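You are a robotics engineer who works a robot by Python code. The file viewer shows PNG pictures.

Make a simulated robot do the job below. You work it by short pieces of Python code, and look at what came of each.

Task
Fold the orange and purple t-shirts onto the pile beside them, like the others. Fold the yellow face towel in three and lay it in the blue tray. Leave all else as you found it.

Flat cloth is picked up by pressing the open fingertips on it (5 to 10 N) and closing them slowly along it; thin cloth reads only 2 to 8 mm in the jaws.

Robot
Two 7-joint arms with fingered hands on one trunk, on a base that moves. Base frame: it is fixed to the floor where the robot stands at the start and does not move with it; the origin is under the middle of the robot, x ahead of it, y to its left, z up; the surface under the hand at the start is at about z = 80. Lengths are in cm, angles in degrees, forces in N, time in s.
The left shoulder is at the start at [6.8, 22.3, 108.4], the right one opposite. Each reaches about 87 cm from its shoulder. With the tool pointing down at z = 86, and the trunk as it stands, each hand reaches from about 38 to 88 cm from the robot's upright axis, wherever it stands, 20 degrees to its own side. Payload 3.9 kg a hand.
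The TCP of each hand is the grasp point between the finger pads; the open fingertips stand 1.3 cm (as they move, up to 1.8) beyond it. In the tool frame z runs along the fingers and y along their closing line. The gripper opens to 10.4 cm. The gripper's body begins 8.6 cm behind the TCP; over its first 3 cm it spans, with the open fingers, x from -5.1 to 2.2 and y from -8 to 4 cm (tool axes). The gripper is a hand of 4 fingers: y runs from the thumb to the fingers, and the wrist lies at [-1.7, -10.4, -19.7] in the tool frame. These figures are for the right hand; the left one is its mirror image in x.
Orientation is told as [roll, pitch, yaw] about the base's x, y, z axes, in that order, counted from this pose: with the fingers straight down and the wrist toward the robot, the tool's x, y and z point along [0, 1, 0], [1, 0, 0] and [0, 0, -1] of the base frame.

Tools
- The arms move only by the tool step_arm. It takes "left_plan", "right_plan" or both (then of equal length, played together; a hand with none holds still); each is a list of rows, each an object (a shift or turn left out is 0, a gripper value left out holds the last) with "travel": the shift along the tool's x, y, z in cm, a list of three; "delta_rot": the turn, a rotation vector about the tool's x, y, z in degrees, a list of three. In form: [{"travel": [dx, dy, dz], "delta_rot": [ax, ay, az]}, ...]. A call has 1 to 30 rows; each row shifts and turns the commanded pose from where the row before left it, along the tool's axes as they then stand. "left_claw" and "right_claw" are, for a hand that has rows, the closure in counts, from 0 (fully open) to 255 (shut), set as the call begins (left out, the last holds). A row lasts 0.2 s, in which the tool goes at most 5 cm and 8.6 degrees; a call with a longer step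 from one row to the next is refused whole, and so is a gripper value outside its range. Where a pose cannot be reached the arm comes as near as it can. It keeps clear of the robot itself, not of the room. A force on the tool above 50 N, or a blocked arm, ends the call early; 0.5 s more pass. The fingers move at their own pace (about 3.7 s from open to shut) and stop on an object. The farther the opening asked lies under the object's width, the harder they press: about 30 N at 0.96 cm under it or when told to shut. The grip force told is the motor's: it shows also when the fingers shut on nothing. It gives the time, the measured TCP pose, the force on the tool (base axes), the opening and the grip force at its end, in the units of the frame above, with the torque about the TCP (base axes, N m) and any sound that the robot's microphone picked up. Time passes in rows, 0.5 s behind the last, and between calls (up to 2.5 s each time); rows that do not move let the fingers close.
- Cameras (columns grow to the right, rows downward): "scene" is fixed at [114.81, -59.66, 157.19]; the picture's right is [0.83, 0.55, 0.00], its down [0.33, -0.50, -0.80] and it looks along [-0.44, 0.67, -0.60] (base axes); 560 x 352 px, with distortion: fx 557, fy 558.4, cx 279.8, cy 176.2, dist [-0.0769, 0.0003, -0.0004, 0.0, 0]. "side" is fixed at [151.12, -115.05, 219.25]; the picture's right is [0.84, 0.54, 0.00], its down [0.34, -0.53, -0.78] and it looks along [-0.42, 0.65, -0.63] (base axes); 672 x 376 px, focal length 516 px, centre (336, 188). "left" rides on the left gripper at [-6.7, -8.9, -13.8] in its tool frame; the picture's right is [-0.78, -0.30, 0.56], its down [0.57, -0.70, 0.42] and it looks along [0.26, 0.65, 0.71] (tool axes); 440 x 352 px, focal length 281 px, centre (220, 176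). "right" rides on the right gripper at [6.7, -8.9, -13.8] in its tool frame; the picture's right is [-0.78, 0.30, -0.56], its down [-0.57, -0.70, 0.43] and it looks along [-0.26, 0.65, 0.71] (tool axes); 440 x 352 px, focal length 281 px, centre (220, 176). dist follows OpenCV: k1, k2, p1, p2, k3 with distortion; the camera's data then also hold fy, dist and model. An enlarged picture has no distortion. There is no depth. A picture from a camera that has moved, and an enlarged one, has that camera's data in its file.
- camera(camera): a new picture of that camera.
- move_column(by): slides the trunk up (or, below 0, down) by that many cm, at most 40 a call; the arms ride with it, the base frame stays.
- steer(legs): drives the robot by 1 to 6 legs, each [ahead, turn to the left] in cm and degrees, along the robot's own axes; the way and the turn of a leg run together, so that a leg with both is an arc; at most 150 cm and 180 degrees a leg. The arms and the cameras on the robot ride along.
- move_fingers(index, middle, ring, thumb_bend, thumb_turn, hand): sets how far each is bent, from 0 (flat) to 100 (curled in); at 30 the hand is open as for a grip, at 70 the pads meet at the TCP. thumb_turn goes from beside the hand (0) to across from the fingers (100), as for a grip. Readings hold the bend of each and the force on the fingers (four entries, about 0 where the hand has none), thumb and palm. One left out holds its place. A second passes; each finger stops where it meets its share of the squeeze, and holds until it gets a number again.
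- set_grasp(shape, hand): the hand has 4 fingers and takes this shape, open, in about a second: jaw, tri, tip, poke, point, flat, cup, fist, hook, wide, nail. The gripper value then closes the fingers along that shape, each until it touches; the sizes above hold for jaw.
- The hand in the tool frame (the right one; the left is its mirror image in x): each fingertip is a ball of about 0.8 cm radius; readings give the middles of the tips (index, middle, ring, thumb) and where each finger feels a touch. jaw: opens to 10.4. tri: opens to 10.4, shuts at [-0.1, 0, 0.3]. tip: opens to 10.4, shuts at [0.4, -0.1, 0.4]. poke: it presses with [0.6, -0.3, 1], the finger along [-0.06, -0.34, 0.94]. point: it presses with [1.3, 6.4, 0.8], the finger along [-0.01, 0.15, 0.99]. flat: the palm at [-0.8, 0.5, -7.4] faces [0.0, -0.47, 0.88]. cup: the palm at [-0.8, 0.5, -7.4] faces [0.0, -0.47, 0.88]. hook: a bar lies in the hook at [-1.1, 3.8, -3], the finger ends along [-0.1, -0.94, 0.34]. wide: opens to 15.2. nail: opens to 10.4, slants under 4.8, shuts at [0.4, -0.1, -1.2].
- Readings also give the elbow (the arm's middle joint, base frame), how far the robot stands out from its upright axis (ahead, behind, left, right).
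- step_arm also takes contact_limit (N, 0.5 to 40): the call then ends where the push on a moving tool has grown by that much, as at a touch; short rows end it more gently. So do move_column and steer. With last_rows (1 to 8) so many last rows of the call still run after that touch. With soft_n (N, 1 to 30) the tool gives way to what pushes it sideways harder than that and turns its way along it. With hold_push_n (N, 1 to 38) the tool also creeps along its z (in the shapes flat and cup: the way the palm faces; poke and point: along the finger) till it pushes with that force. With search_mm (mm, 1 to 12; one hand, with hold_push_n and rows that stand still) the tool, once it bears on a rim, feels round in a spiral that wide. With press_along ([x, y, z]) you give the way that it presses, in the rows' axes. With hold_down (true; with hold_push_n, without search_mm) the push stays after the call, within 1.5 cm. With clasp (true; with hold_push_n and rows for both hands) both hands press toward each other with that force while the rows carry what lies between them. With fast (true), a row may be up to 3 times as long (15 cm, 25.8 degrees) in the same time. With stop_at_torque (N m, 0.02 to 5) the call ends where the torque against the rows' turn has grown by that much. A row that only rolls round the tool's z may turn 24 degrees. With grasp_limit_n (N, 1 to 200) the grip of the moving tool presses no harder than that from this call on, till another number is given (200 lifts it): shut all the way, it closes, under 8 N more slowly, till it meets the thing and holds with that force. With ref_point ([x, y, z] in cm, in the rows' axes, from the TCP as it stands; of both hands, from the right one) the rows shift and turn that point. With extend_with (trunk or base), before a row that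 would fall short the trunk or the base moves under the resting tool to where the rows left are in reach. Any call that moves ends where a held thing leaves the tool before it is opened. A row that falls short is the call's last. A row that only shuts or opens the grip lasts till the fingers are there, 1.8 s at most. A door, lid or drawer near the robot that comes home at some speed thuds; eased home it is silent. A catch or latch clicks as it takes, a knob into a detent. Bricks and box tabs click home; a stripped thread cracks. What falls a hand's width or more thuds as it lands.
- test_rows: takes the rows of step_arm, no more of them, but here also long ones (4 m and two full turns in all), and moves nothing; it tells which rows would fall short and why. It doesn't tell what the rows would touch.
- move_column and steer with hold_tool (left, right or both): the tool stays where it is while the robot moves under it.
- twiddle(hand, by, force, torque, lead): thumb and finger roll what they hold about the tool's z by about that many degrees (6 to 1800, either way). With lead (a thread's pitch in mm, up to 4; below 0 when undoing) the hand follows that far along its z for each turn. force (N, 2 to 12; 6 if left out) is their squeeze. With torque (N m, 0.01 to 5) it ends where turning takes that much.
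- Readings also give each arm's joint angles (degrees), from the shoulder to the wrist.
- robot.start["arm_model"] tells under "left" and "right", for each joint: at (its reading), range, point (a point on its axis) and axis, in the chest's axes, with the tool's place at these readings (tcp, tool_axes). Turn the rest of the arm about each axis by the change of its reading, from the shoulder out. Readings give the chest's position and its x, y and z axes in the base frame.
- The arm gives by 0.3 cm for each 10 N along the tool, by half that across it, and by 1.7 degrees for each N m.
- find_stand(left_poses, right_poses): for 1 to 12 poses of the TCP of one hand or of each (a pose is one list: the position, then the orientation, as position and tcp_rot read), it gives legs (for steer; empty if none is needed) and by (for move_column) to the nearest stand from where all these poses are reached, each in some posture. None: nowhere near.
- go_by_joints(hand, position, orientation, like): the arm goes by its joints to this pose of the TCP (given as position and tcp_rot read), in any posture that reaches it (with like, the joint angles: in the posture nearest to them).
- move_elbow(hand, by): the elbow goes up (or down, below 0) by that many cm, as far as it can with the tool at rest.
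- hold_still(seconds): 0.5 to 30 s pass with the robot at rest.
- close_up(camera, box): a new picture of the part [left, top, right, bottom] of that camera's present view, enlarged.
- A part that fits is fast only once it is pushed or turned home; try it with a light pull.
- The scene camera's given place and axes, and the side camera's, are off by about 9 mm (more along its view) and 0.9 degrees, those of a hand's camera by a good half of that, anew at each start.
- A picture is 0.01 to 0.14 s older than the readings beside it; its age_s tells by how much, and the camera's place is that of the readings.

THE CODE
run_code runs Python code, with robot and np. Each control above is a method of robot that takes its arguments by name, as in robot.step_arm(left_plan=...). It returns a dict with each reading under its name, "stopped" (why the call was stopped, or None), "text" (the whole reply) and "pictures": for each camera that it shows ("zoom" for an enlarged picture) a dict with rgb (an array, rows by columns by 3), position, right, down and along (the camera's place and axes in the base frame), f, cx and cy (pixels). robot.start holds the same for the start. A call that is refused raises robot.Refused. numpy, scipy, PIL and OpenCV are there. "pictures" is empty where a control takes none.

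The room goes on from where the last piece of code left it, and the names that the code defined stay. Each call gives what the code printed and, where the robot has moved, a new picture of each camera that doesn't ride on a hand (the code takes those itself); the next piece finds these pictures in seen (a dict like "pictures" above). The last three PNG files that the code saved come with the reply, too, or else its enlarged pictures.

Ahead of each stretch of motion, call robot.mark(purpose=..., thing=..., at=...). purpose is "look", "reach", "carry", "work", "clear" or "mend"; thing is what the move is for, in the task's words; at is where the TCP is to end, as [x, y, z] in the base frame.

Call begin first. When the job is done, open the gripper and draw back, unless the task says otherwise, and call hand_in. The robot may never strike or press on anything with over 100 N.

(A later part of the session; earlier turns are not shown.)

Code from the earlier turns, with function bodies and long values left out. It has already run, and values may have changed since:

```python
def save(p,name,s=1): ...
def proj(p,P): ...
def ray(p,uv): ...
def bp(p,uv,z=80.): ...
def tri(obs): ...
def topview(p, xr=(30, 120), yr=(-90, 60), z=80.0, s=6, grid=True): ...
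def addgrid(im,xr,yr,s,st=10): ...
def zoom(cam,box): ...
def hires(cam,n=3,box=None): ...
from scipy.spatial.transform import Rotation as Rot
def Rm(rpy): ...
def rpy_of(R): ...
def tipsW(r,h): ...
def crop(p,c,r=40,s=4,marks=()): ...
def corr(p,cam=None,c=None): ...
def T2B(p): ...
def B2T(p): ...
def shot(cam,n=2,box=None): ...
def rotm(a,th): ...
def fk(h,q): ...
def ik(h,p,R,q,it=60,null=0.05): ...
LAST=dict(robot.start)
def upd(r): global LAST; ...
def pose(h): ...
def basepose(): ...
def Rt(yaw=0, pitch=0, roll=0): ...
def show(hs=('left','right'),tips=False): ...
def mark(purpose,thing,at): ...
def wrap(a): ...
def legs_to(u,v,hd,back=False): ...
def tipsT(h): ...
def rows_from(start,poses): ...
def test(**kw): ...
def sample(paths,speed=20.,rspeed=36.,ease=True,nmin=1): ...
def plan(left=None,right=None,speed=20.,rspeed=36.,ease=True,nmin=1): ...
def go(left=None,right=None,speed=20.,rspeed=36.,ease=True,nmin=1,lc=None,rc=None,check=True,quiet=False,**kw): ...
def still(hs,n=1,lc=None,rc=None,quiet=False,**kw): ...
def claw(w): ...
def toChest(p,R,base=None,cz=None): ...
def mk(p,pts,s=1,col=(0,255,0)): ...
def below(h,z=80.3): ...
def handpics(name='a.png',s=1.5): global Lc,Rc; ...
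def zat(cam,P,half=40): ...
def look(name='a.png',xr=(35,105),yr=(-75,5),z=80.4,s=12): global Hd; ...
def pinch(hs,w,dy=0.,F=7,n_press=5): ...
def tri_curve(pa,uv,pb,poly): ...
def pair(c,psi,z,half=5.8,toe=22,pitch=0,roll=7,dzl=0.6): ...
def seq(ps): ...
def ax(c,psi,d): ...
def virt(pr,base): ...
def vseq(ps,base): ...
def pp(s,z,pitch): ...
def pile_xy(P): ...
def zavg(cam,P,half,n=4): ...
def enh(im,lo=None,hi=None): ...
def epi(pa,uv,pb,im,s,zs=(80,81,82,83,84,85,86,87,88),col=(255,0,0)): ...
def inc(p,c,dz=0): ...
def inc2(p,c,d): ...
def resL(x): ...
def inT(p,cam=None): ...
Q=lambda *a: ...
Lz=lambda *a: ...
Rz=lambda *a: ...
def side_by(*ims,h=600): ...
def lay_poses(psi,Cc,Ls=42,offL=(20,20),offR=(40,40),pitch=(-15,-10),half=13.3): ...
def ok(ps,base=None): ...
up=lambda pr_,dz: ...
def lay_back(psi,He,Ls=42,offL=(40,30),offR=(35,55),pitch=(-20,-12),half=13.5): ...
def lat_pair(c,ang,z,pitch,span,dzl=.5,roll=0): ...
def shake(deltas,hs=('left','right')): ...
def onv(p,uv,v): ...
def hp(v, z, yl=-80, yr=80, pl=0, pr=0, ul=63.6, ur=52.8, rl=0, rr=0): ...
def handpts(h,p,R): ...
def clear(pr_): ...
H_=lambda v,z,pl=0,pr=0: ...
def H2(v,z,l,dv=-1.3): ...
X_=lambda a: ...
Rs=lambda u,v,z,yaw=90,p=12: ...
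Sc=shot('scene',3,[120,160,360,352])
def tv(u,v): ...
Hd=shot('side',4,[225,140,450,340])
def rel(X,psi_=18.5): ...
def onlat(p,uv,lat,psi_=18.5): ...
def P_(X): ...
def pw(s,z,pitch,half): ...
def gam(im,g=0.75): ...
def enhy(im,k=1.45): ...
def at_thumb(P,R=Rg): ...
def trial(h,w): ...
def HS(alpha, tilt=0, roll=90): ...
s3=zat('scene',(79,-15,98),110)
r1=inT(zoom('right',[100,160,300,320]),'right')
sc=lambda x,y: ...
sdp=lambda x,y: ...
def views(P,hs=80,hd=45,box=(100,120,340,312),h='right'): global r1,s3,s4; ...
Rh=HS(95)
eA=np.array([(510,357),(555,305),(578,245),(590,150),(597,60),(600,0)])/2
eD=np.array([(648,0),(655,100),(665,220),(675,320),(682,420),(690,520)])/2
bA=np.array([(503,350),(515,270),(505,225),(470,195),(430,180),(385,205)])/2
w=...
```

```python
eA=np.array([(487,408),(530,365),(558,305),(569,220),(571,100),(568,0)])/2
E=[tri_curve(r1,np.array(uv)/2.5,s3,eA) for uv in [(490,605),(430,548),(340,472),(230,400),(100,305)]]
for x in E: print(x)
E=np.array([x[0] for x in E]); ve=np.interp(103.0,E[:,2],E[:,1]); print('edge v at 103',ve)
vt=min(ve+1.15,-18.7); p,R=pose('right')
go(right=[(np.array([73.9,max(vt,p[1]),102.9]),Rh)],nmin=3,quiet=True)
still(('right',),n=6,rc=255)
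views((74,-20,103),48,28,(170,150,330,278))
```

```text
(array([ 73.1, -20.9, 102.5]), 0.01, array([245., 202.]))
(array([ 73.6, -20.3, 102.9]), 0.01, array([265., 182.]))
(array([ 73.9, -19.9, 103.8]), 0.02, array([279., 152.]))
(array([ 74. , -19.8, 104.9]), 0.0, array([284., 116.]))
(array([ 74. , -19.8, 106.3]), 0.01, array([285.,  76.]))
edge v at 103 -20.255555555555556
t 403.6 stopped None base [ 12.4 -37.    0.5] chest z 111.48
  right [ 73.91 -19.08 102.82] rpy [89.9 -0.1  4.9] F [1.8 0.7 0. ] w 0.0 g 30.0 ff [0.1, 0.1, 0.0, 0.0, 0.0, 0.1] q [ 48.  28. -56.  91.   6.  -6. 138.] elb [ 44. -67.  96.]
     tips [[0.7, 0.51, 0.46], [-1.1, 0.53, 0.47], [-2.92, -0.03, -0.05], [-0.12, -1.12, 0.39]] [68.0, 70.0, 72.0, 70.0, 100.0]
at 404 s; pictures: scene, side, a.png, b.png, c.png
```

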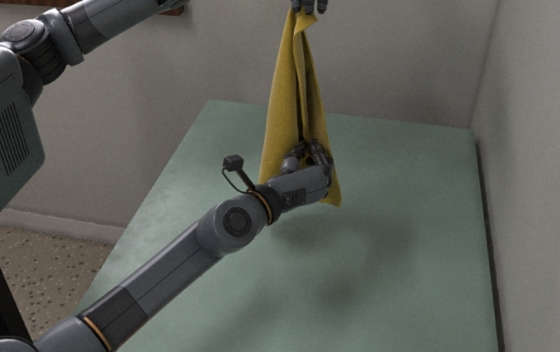

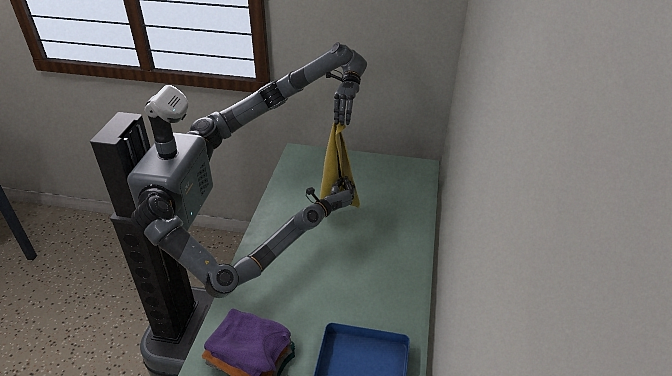

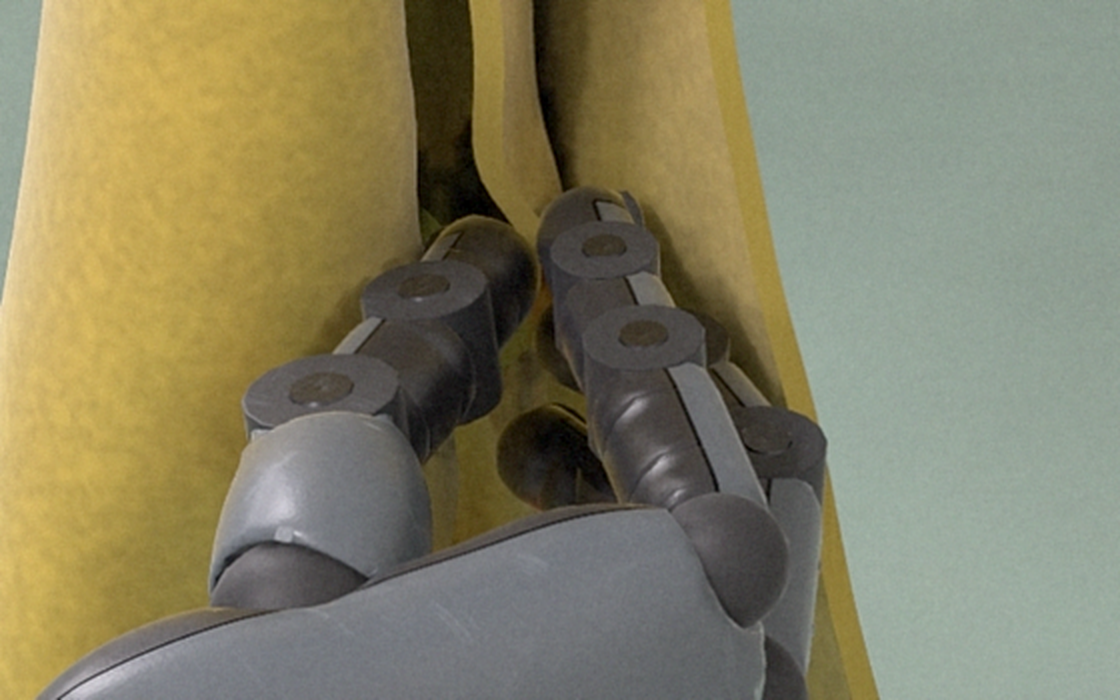

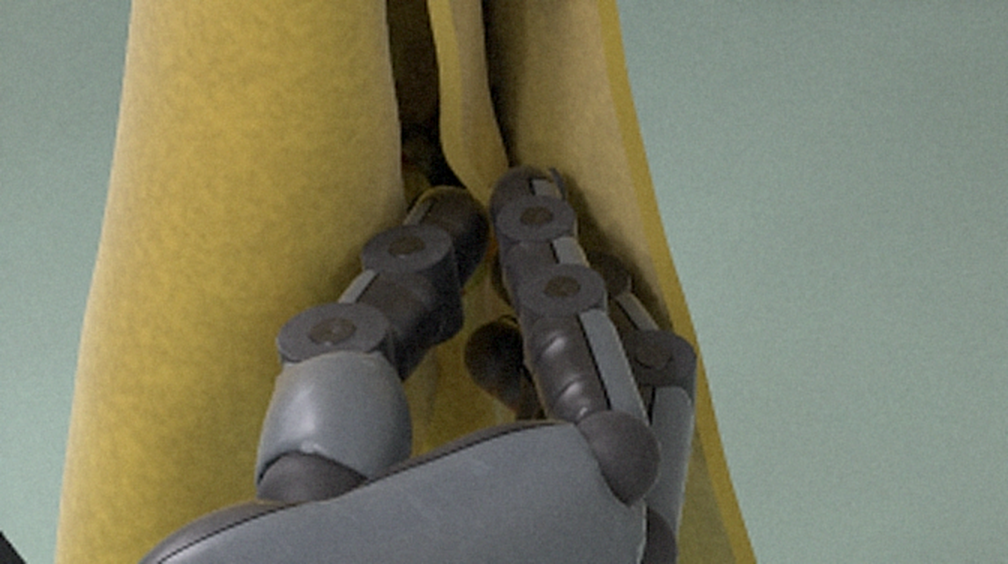

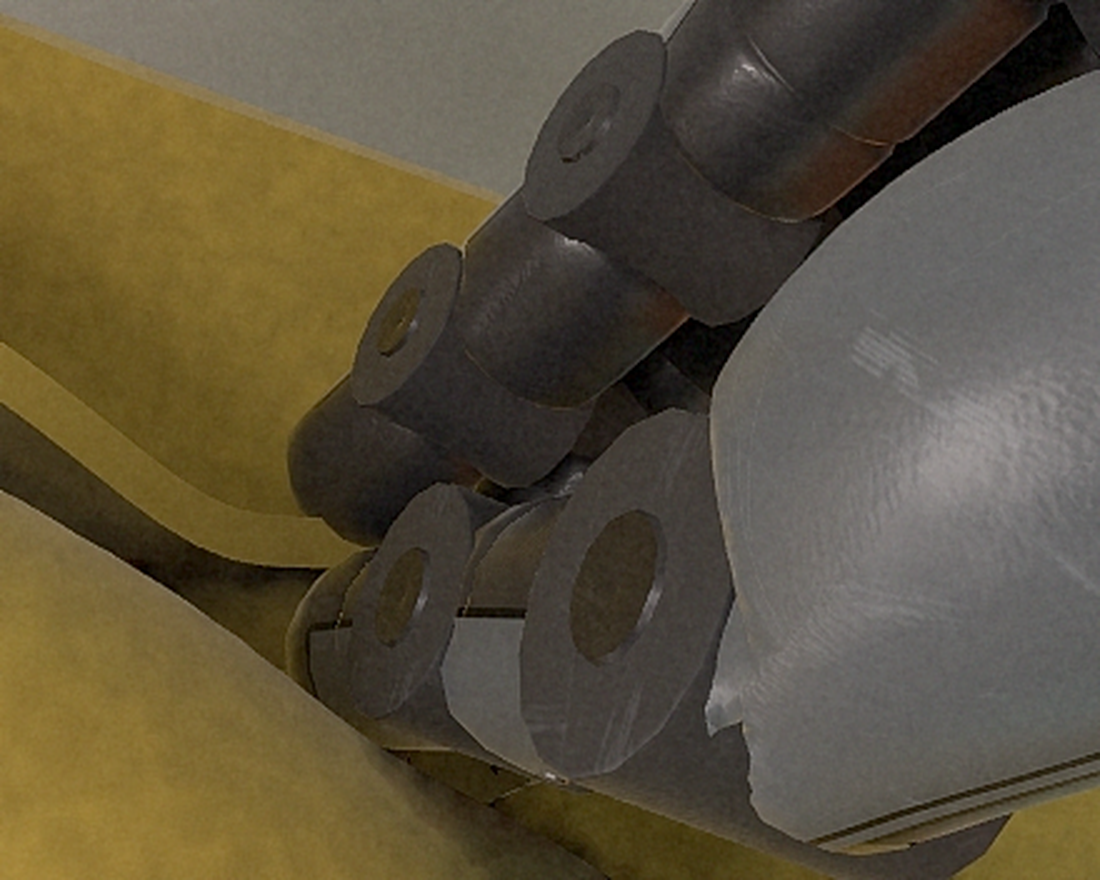

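```python
mark('work','yellow face towel: spread between both hands',(74,-45,124))
go(right=[(np.array([74.2,-25.5,103.8]),Rh)],speed=6)
views((74,-23,104),56,32,(130,150,330,310))
```

```text
t 405.5 stopped None base [ 12.4 -37.    0.5] chest z 111.48
  right [ 74.24 -25.61 103.81] rpy [90.   0.   4.8] F [ 1.6  0.9 -0.8] w 0.0 g 30.0 ff [0.0, 0.1, 0.0, 0.0, 0.0, 0.1] q [ 47.  40. -56.  98.  11.  -2. 140.] elb [ 43. -72.  98.]
at 406 s; pictures: scene, side, a.png, b.png, c.png
```

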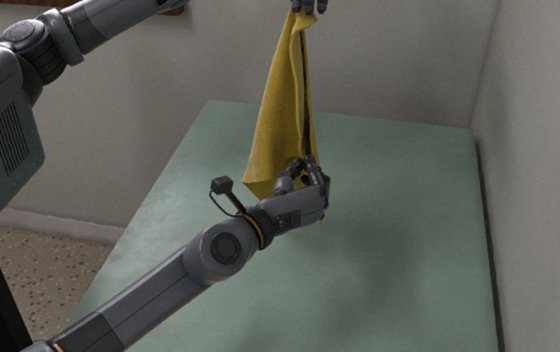

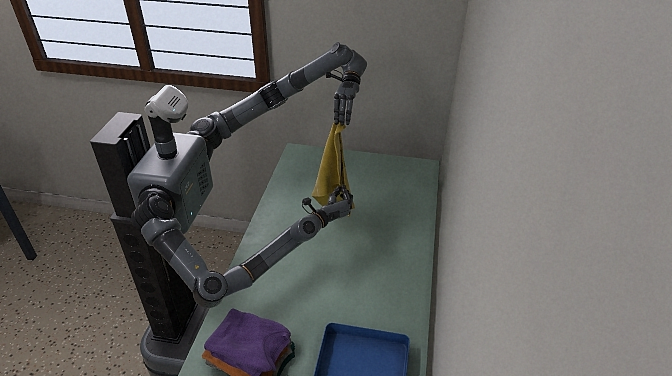

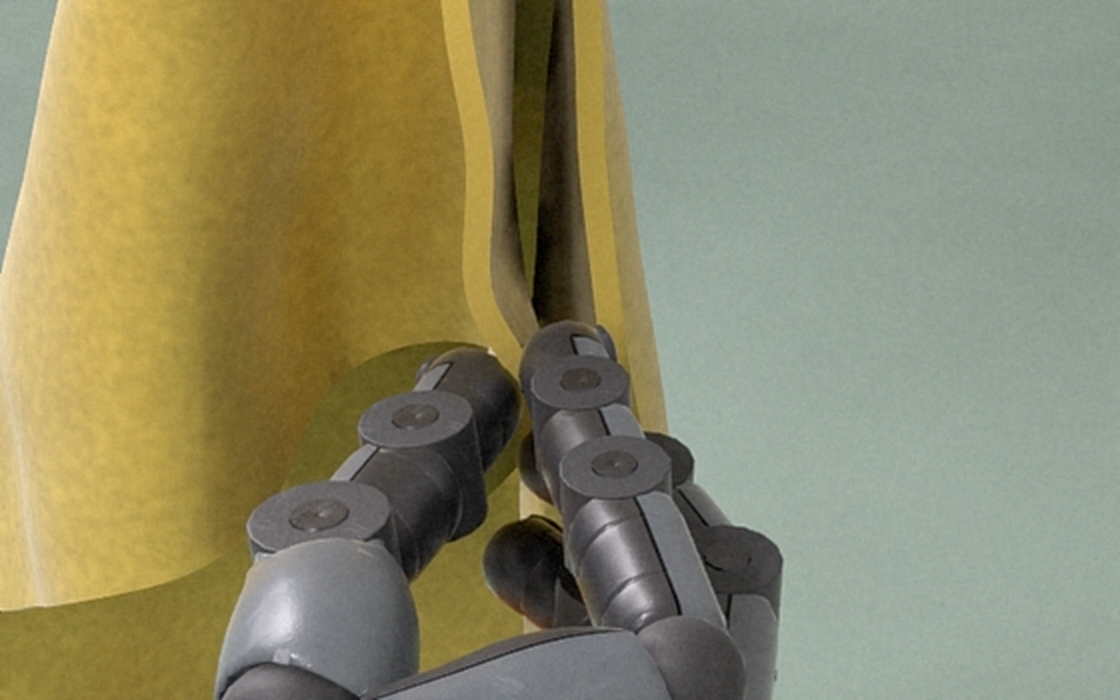

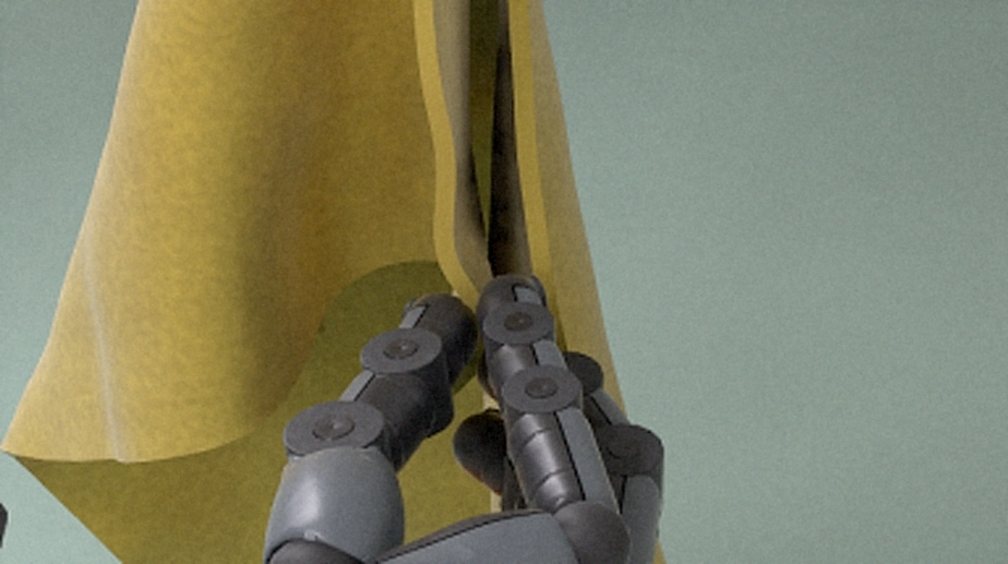

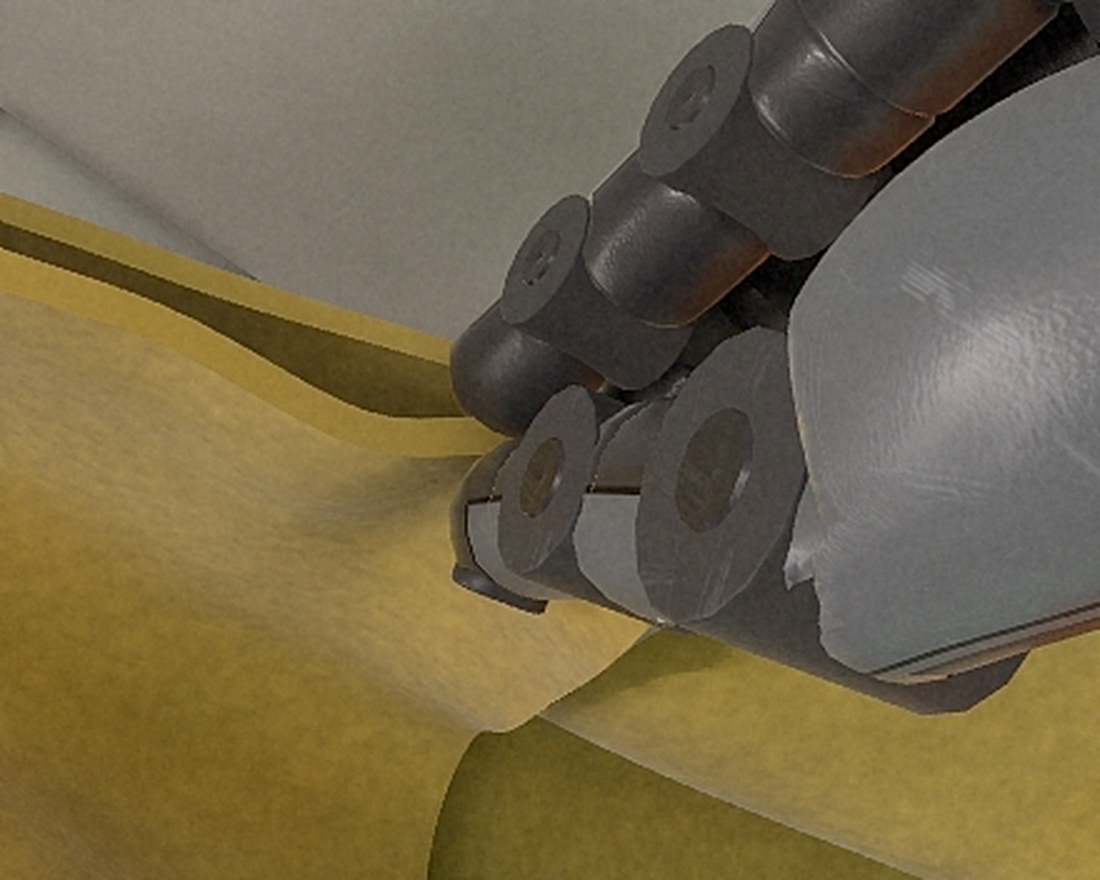

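```python
Y_=lambda a:Rot.from_euler('y',a,degrees=True).as_matrix()
RL=lambda lean,yaw=-85,pit=-35:Y_(lean)@Rt(yaw,pit)
Lp=[(np.array([73,-20,128.]),RL(-8,-88,-32)),(np.array([76,-22.5,126.]),RL(-20,-86,-34)),(np.array([80,-24.8,123.5]),RL(-35))]
Rp=[(np.array([75.5,-33,108.]),Rt(6,-5,65)),(np.array([78,-42.5,114.5]),Rt(8,-10,38)),(np.array([80,-48.8,126.]),Rt(10,-15,10))]
print(trial('left',Lp),trial('right',Rp))
rows,S=plan(Lp,Rp,14,30,True,1); print(np.round([np.linalg.norm(a[0]-b[0]) for a,b in zip(S['left'],S['right'])],1))
go(left=Lp,right=Rp,speed=14,rspeed=30)
s3=zat('scene',(80,-37,102),200); s4=zat('side',(80,-37,104),100)
save(enhy(s3['rgb']),'a.png',2); save(enhy(s4['rgb']),'b.png',1.7)
Lc=shot('left',1); Rc=shot('right',1); save(np.hstack([enhy(Lc['rgb'],1.1),enhy(Rc['rgb'],1.1)]),'c.png',2)
```

```text
OK OK
[25.2 24.9 24.5 24.2 24.  23.8 23.6 23.4 23.2 23.1 23.  23.  23.3 23.8 24.1]
t 412.8 stopped None base [ 12.4 -37.    0.5] chest z 111.44
  left [ 80.06 -24.84 123.53] rpy [  41.8  -30.7 -108.6] F [-0.   1.  -1.9] w 0.0 g 30.1 ff [0.0, 0.0, 0.0, 0.1, 0.0, 0.0] q [ 80.  60. -36.  72. 136. -65. -79.] elb [ 44.   3. 117.]
  right [ 80.03 -48.75 126.03] rpy [ 10.1 -14.9  10. ] F [ 0.1  0.9 -0.7] w 0.0 g 30.5 ff [0.0, 0.0, 0.0, 0.1, 0.0, 0.1] q [ 88.  58. -42.  90.  72. -79.  43.] elb [ 45. -74. 120.]
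at 415 s; pictures: scene, side, a.png, b.png, c.png
```

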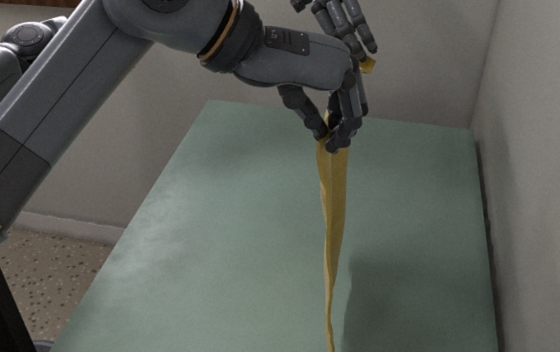

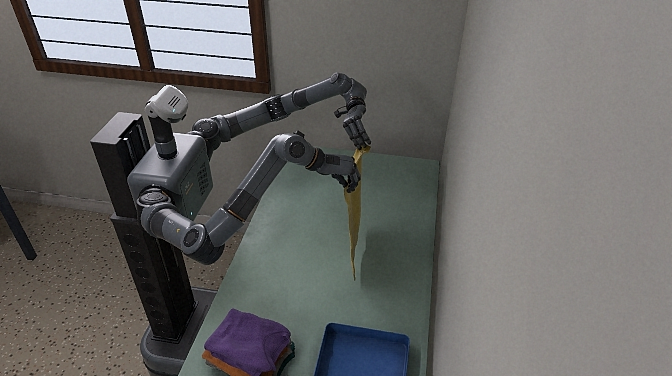

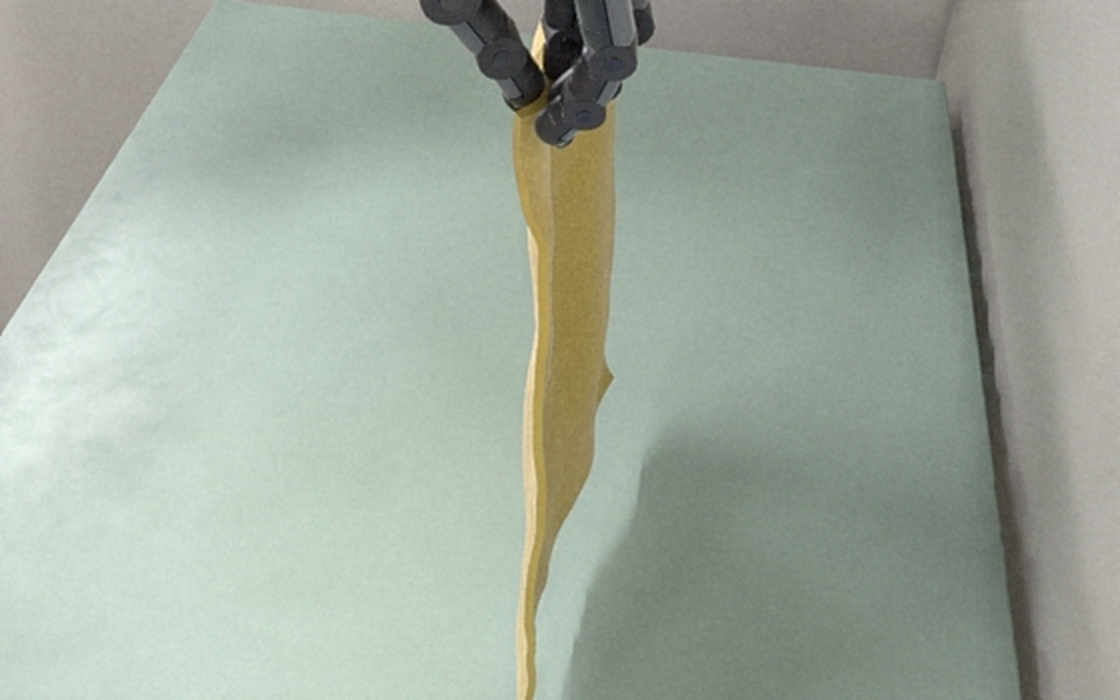

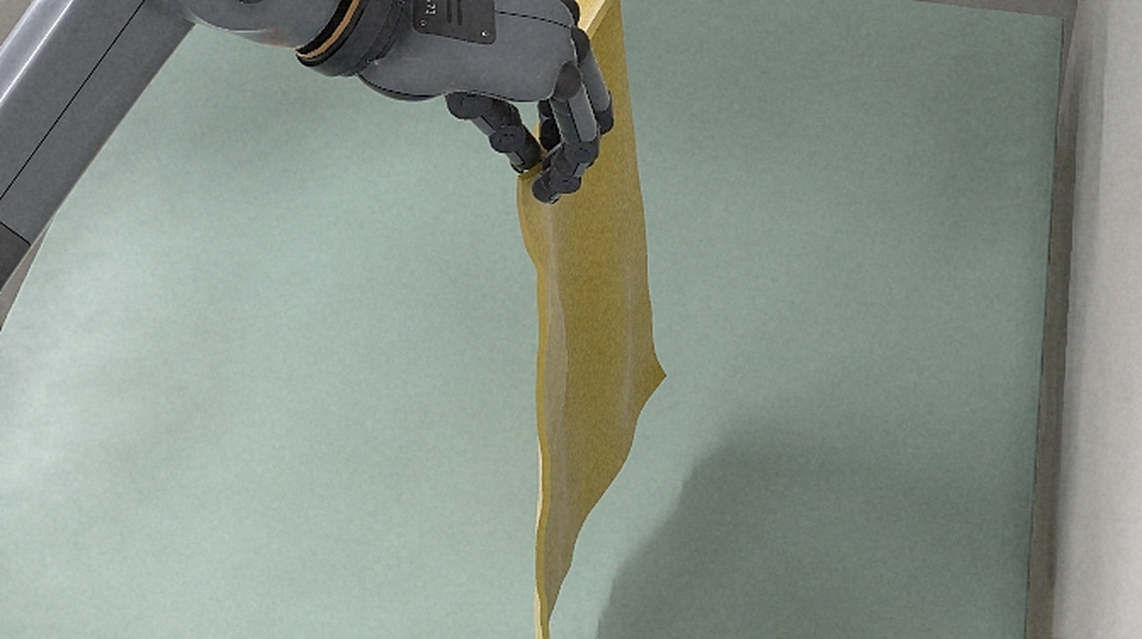

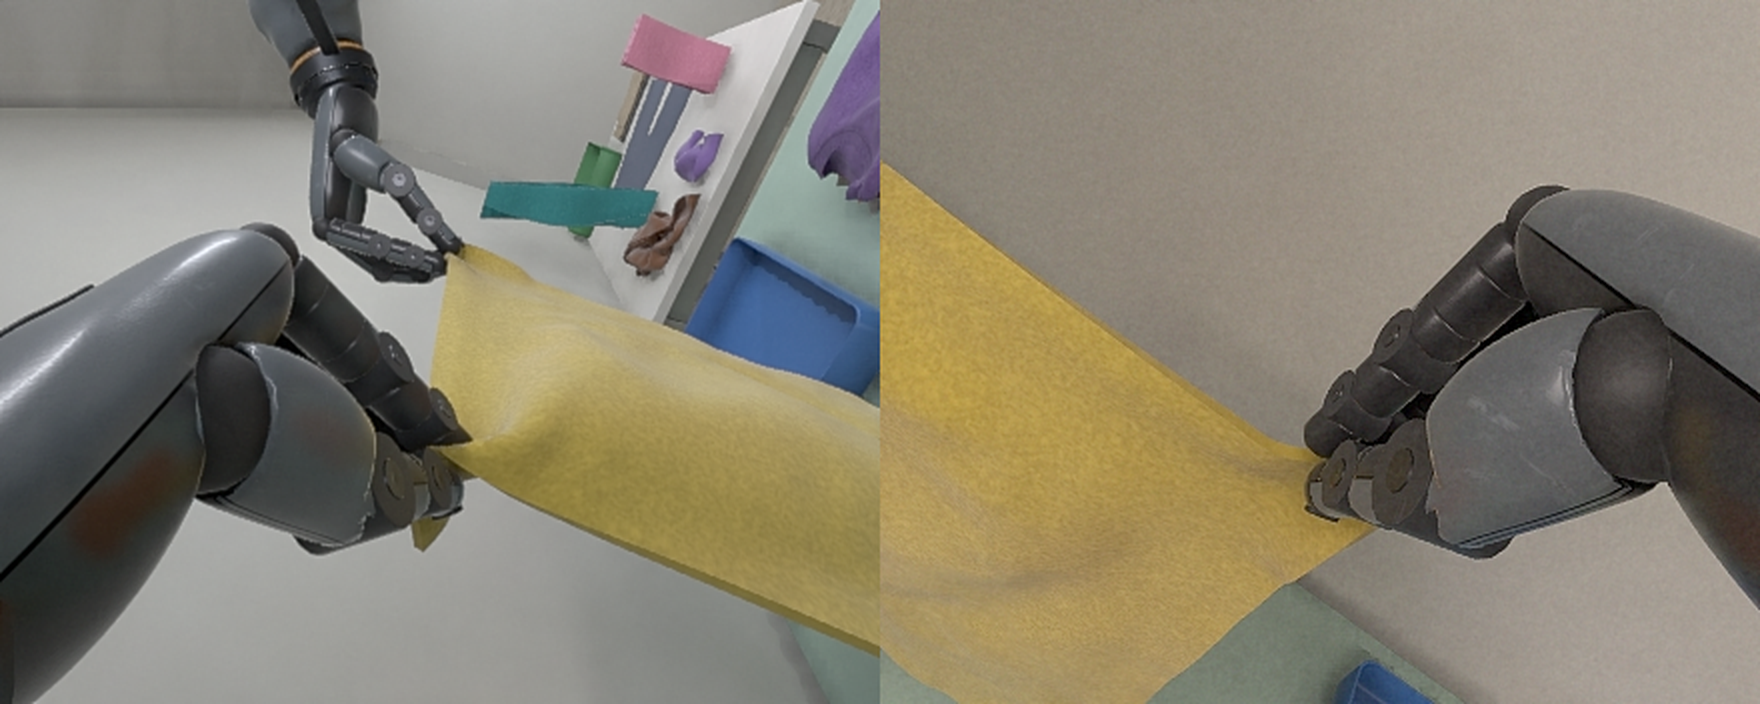

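```python
s4b=zat('side',(80,-45,88),60); save(enhy(s4b['rgb']),'a.png',1.5)
s3=zat('scene',(81,-25,88),60); s4=zat('side',(81,-25,88),35)
save(side_by(enhy(s3['rgb']),enhy(s4['rgb']),h=500),'b.png')
s5=zat('side',(80,-25,123),30); s6=zat('side',(80,-49,125),30)
save(side_by(enhy(s5['rgb']),enhy(s6['rgb']),h=500),'c.png')
```

```text
at 417 s; pictures: a.png, b.png, c.png
```

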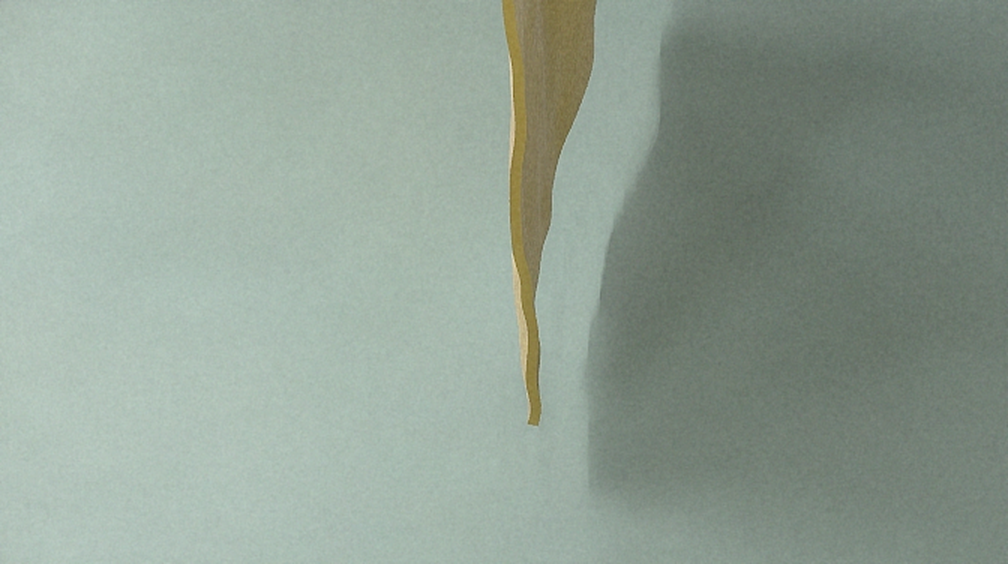

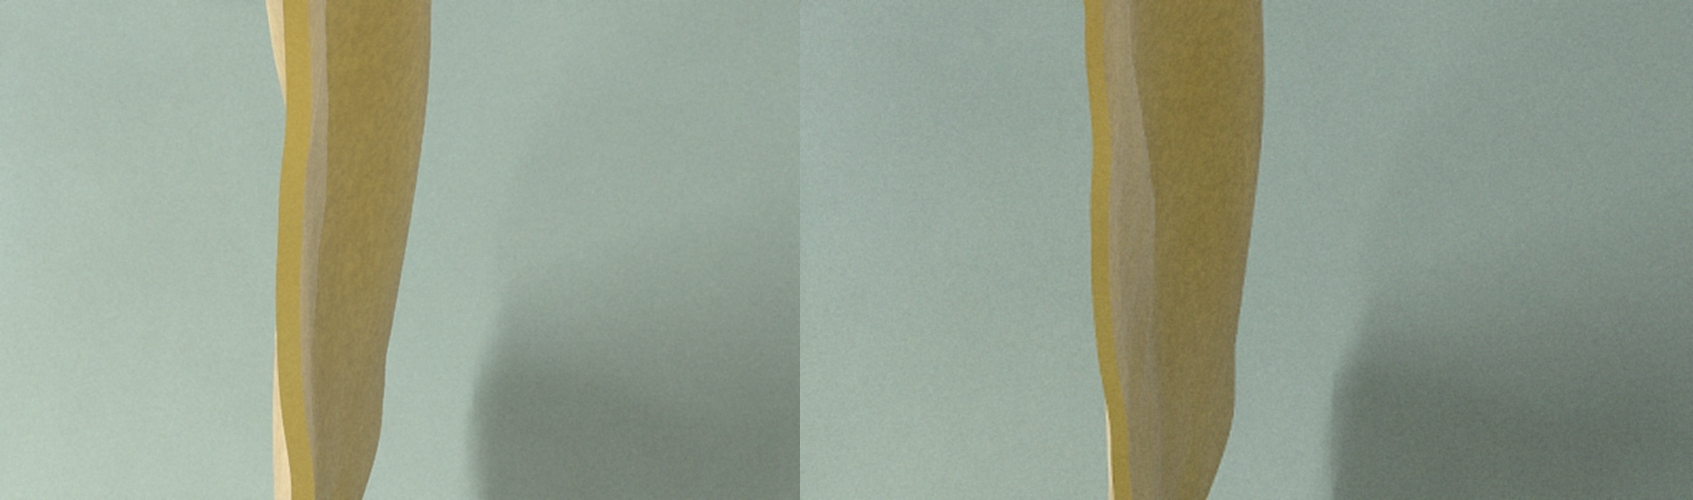

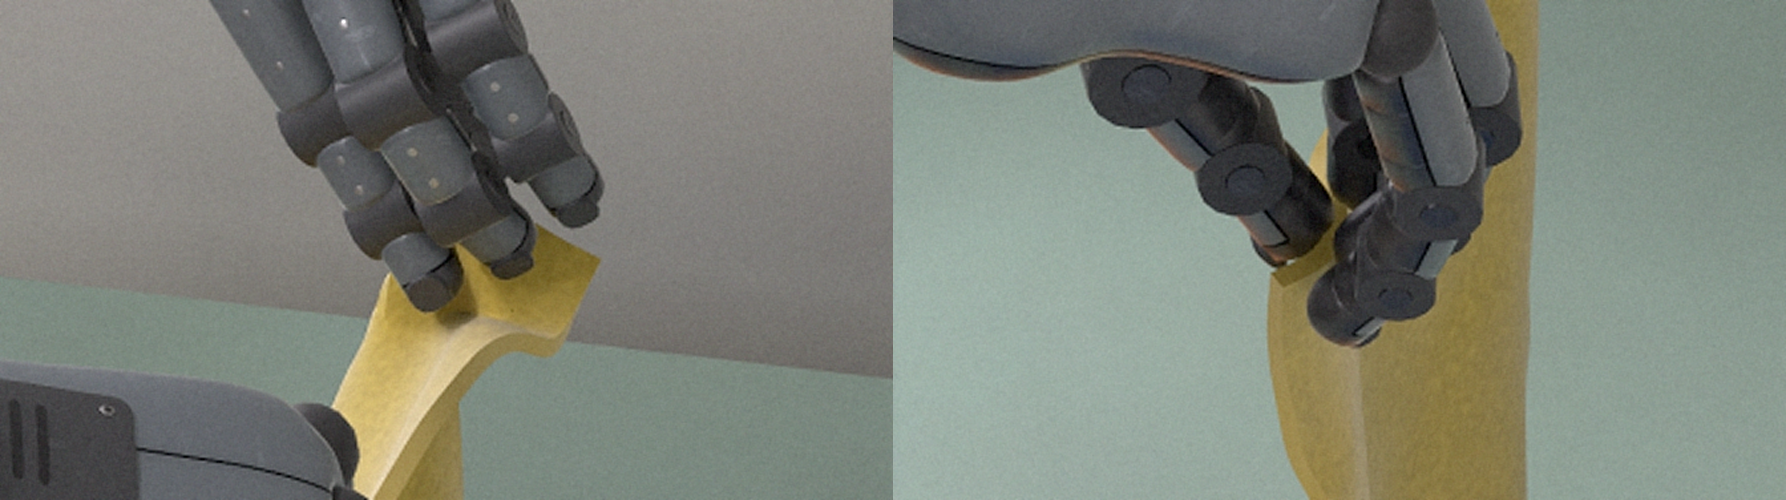

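```python
print(np.round(onv(s4b,np.array([534,424])/1.5,-51.5),1))
def TW(u,h,pr,lean,du=0.,dz=-2.3,pl=-33,yl=-86):
    return (np.array([u+du,-24.8,80+h+dz]),RL(lean,yl,pl)),(np.array([u,-48.9,80+h]),Rt(8,pr,8))
lay=[TW(84,43.5,-20,-40),TW(83.5,40.3,-22,-40),TW(78,37.2,-22,-36),TW(72,32,-20,-32),TW(66,26.3,-16,-26),TW(59,18.5,-8,-18)]
back=[TW(57.5,12.5,5,-10,-.5,-2),TW(60.5,7,20,-5,-1.8,-1),TW(64.5,2.8,30,0,-2.5,0.6,-28,-90)]
print(ok(lay+back))
mark('work','yellow face towel: lay it out and fold the first third',(64.5,-48.9,82.8))
go(**seq(lay),speed=15)
def lookT(name='a.png',z=80.4,xr=(45,95),yr=(-60,-14),s=18):
    global Hd,Sc
    Hd=shot('side',3,[250,170,420,300]); Sc=shot('scene',3,[120,150,420,352])
    save(np.hstack([enhy(topview(Hd,xr=xr,yr=yr,s=s,z=z),1.2),enhy(topview(Sc,xr=xr,yr=yr,s=s,z=z),1.2)]),name)
lookT()
Lc=shot('left',1); Rc=shot('right',1); save(np.hstack([enhy(Lc['rgb'],1.1),enhy(Rc['rgb'],1.1)]),'c.png',2)
```

```text
[ 82.3 -51.5  87.2]
OK
t 420.6 stopped None base [ 12.4 -37.    0.5] chest z 111.45
  left [ 58.92 -24.77  96.15] rpy [ 21.5 -32.5 -97.9] F [ 0.   0.1 -0.5] w 0.0 g 29.9 ff [0.0, 0.1, 0.0, 0.0, 0.0, 0.1] q [ 20.  82. -17. 126. 143. -43. -80.] elb [ 27.  14. 109.]
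  right [ 58.99 -48.96  98.44] rpy [ 8.1 -8.1  7.8] F [ 0.2  1.9 -0.4] w 0.0 g 30.0 ff [0.1, 0.0, 0.0, 0.1, 0.0, 0.1] q [  18.    7.  -16.  144.    7. -112.   24.] elb [ 32. -61.  85.]
at 421 s; pictures: scene, side, a.png, c.png
```

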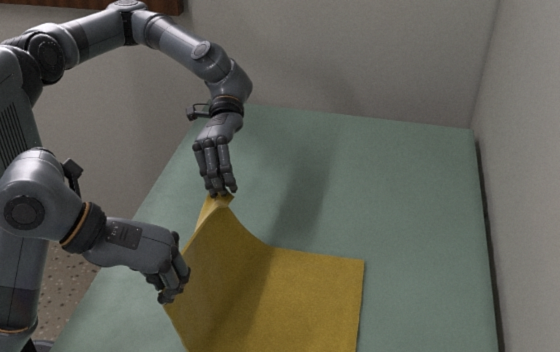

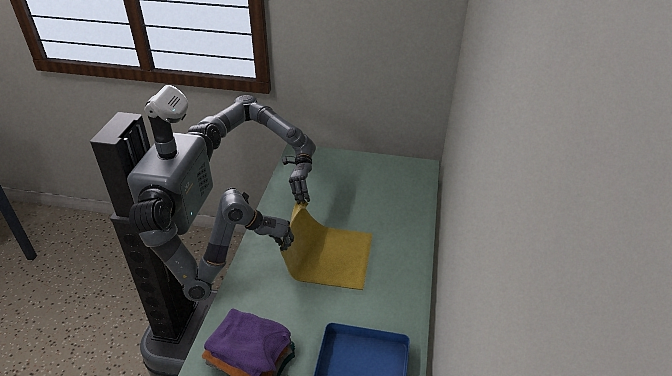

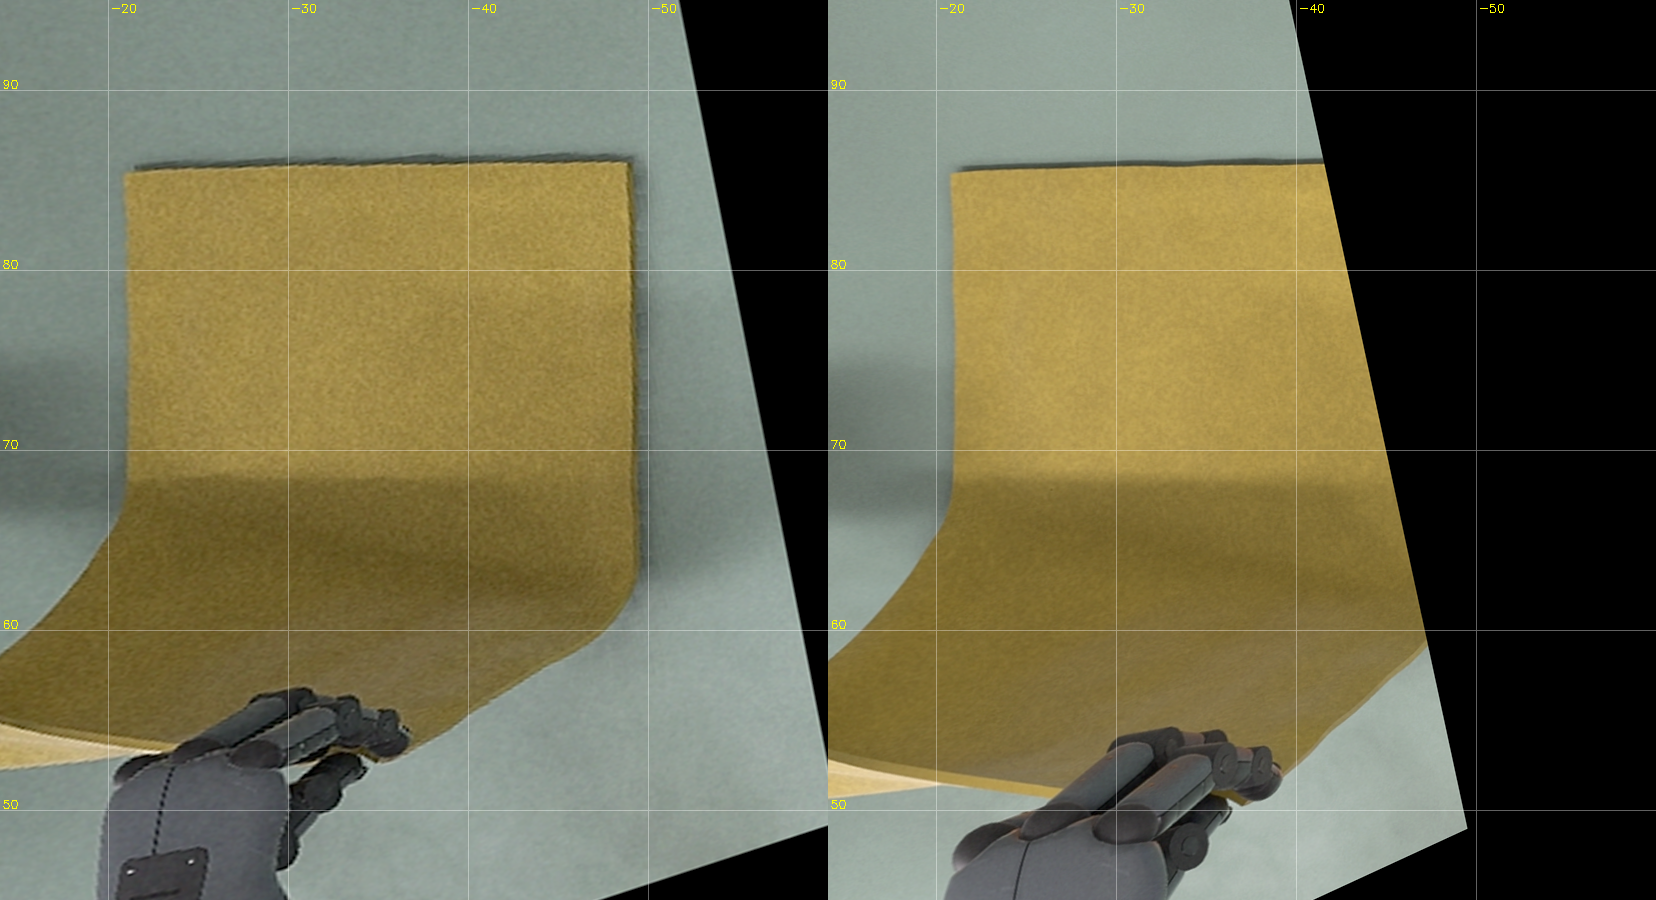

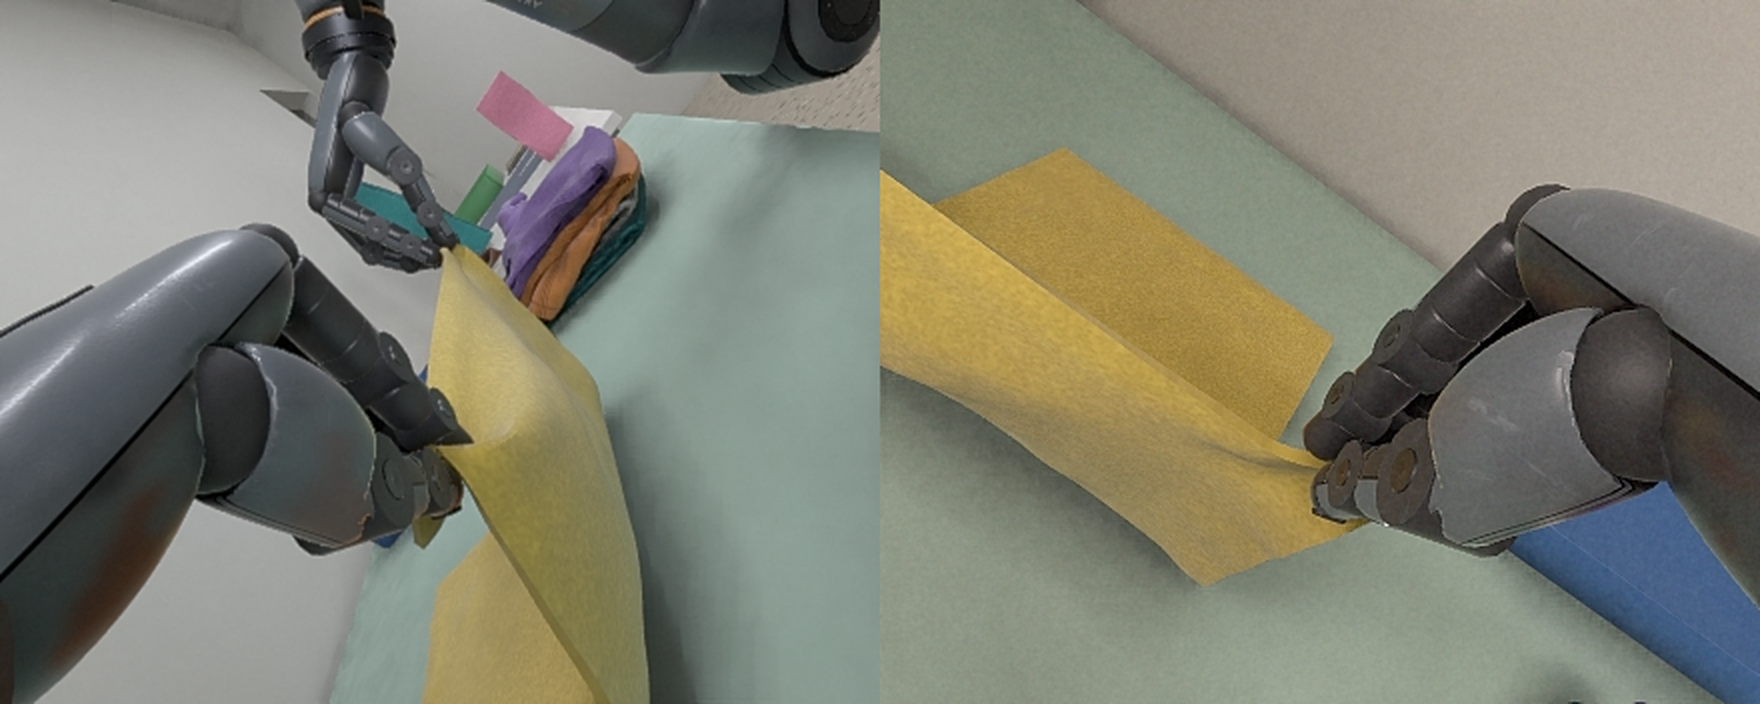

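```python
upd(robot.move_elbow(hand='right',by=20)); show(['right'])
def T2(u,h,pr,lean,du,dz,pl=-33,yl=-86,vl=-23.5,vr=-47.3):
    return (np.array([u+du,vl,80+h+dz]),RL(lean,yl,pl)),(np.array([u,vr,80+h]),Rt(6,pr,8))
back=[T2(60,14.3,5,-10,-.5,-2.8,vl=-24,vr=-47.9),T2(63.5,9.8,18,-5,-2,-2),T2(68,5.0,28,0,-3.2,-0.3,-29,-90)]
print(ok(back+[T2(69.5,2.6,30,0,-3.5,0.6,-28,-90)]))
if B2T(LAST['right_elbow'])[2]>97:
    go(**seq(back),speed=10)
    lookT()
    Lc=shot('left',2); Rc=shot('right',2); save(np.hstack([enhy(Lc['rgb'],1.1),enhy(Rc['rgb'],1.1)]),'c.png',1)
    save(enhy(zavg('side',(68,-36,83),58,3)['rgb']),'b.png',1.6)
```

```text
t 421.5 stopped None base [ 12.4 -37.    0.5] chest z 111.45
  right [ 59.   -48.92  98.47] rpy [ 8.  -8.1  7.8] F [ 0.4  1.6 -0.4] w 0.0 g 30.2 ff [0.1, 0.1, 0.0, 0.1, 0.0, 0.0] q [  18.    7.  -16.  144.    7. -113.   25.] elb [ 32. -61.  85.]
OK
at 422 s; pictures: scene, side
```

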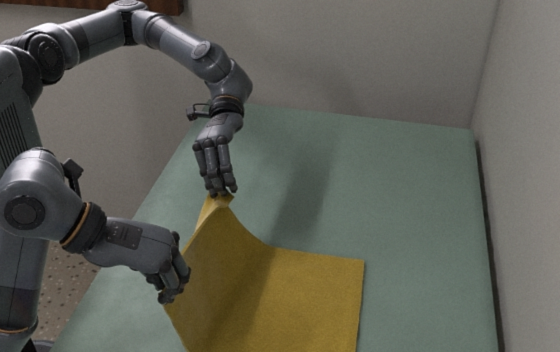

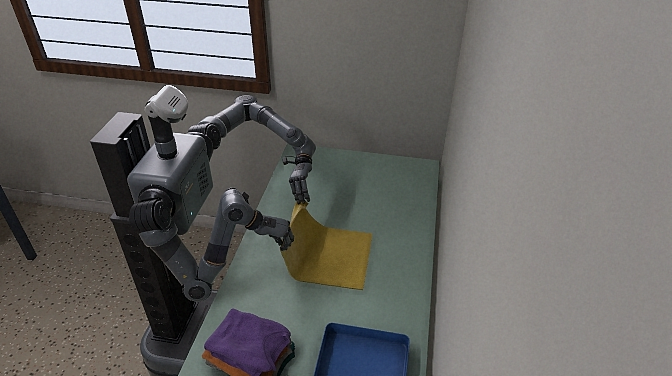

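```python
print(LAST['text'][:400])
upd(robot.move_column(by=10,hold_tool='both')); show()
r=upd(robot.move_elbow(hand='right',by=18)); show(['right']); print(r['text'][:300])
```

```text
time_s: 421.5
left_position: [63.92, -1.04, 96.17]
left_tcp_rot: [21.5, -32.5, -76.0]
left_wrist_force: [-0.2, 0.3, -0.8]
left_wrist_torque: [-0.25, -0.15, -0.05]
left_width: 0.0
left_grasp_force: 30.3
left_shape: jaw
left_bend: [70.0, 71.0, 72.0, 70.0, 100.0]
left_finger forces: [0.0, 0.0, 0.0, 0.0, 0.0, 0.0]
left_fingertips: [[-0.62, 0.25, 0.35], [1.08, 0.32, 0.47], [2.87, 0.03, 0.01], [0.31, -0
t 423.7 stopped None base [ 12.4 -37.    0.5] chest z 121.27
  left [ 58.95 -24.77  96.13] rpy [ 21.4 -32.5 -97.8] F [-0.  -0.1 -0.7] w 0.0 g 30.2 ff [0.1, 0.0, 0.0, 0.0, 0.0, 0.0] q [ 16.  74. -26. 121. 136. -42. -90.] elb [ 27.  13. 114.]
  right [ 58.99 -48.89  98.42] rpy [ 8.1 -8.   7.8] F [ 0.2  1.8 -0.5] w 0.0 g 29.6 ff [0.1, 0.0, 0.0, 0.1, 0.0, 0.0] q [ -0.  10. -22. 141.   2. -92.  22.] elb [ 22. -63.  93.]
t 425.0 stopped None base [ 12.4 -37.    0.5] chest z 121.5
  right [ 59.01 -49.03  98.43] rpy [ 7.9 -8.   7.7] F [ 0.6  1.7 -0.6] w 0.0 g 30.3 ff [0.0, 0.0, 0.1, 0.1, 0.0, 0.0] q [  4.  38. -27. 144.  14. -84.  45.] elb [ 25. -75.  98.]
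time_s: 425.0
left_position: [63.99, -1.12, 96.22]
left_tcp_rot: [21.4, -32.5, -75.9]
left_wrist_force: [0.0, -0.1, -0.7]
left_wrist_torque: [-0.2, -0.11, -0.05]
left_width: 0.0
left_grasp_force: 30.0
left_shape: jaw
left_bend: [70.0, 71.0, 72.0, 70.0, 100.0]
left_finger forces: [0.1, 0.0, 0.0, 0.0,
at 425 s; pictures: scene, side
```

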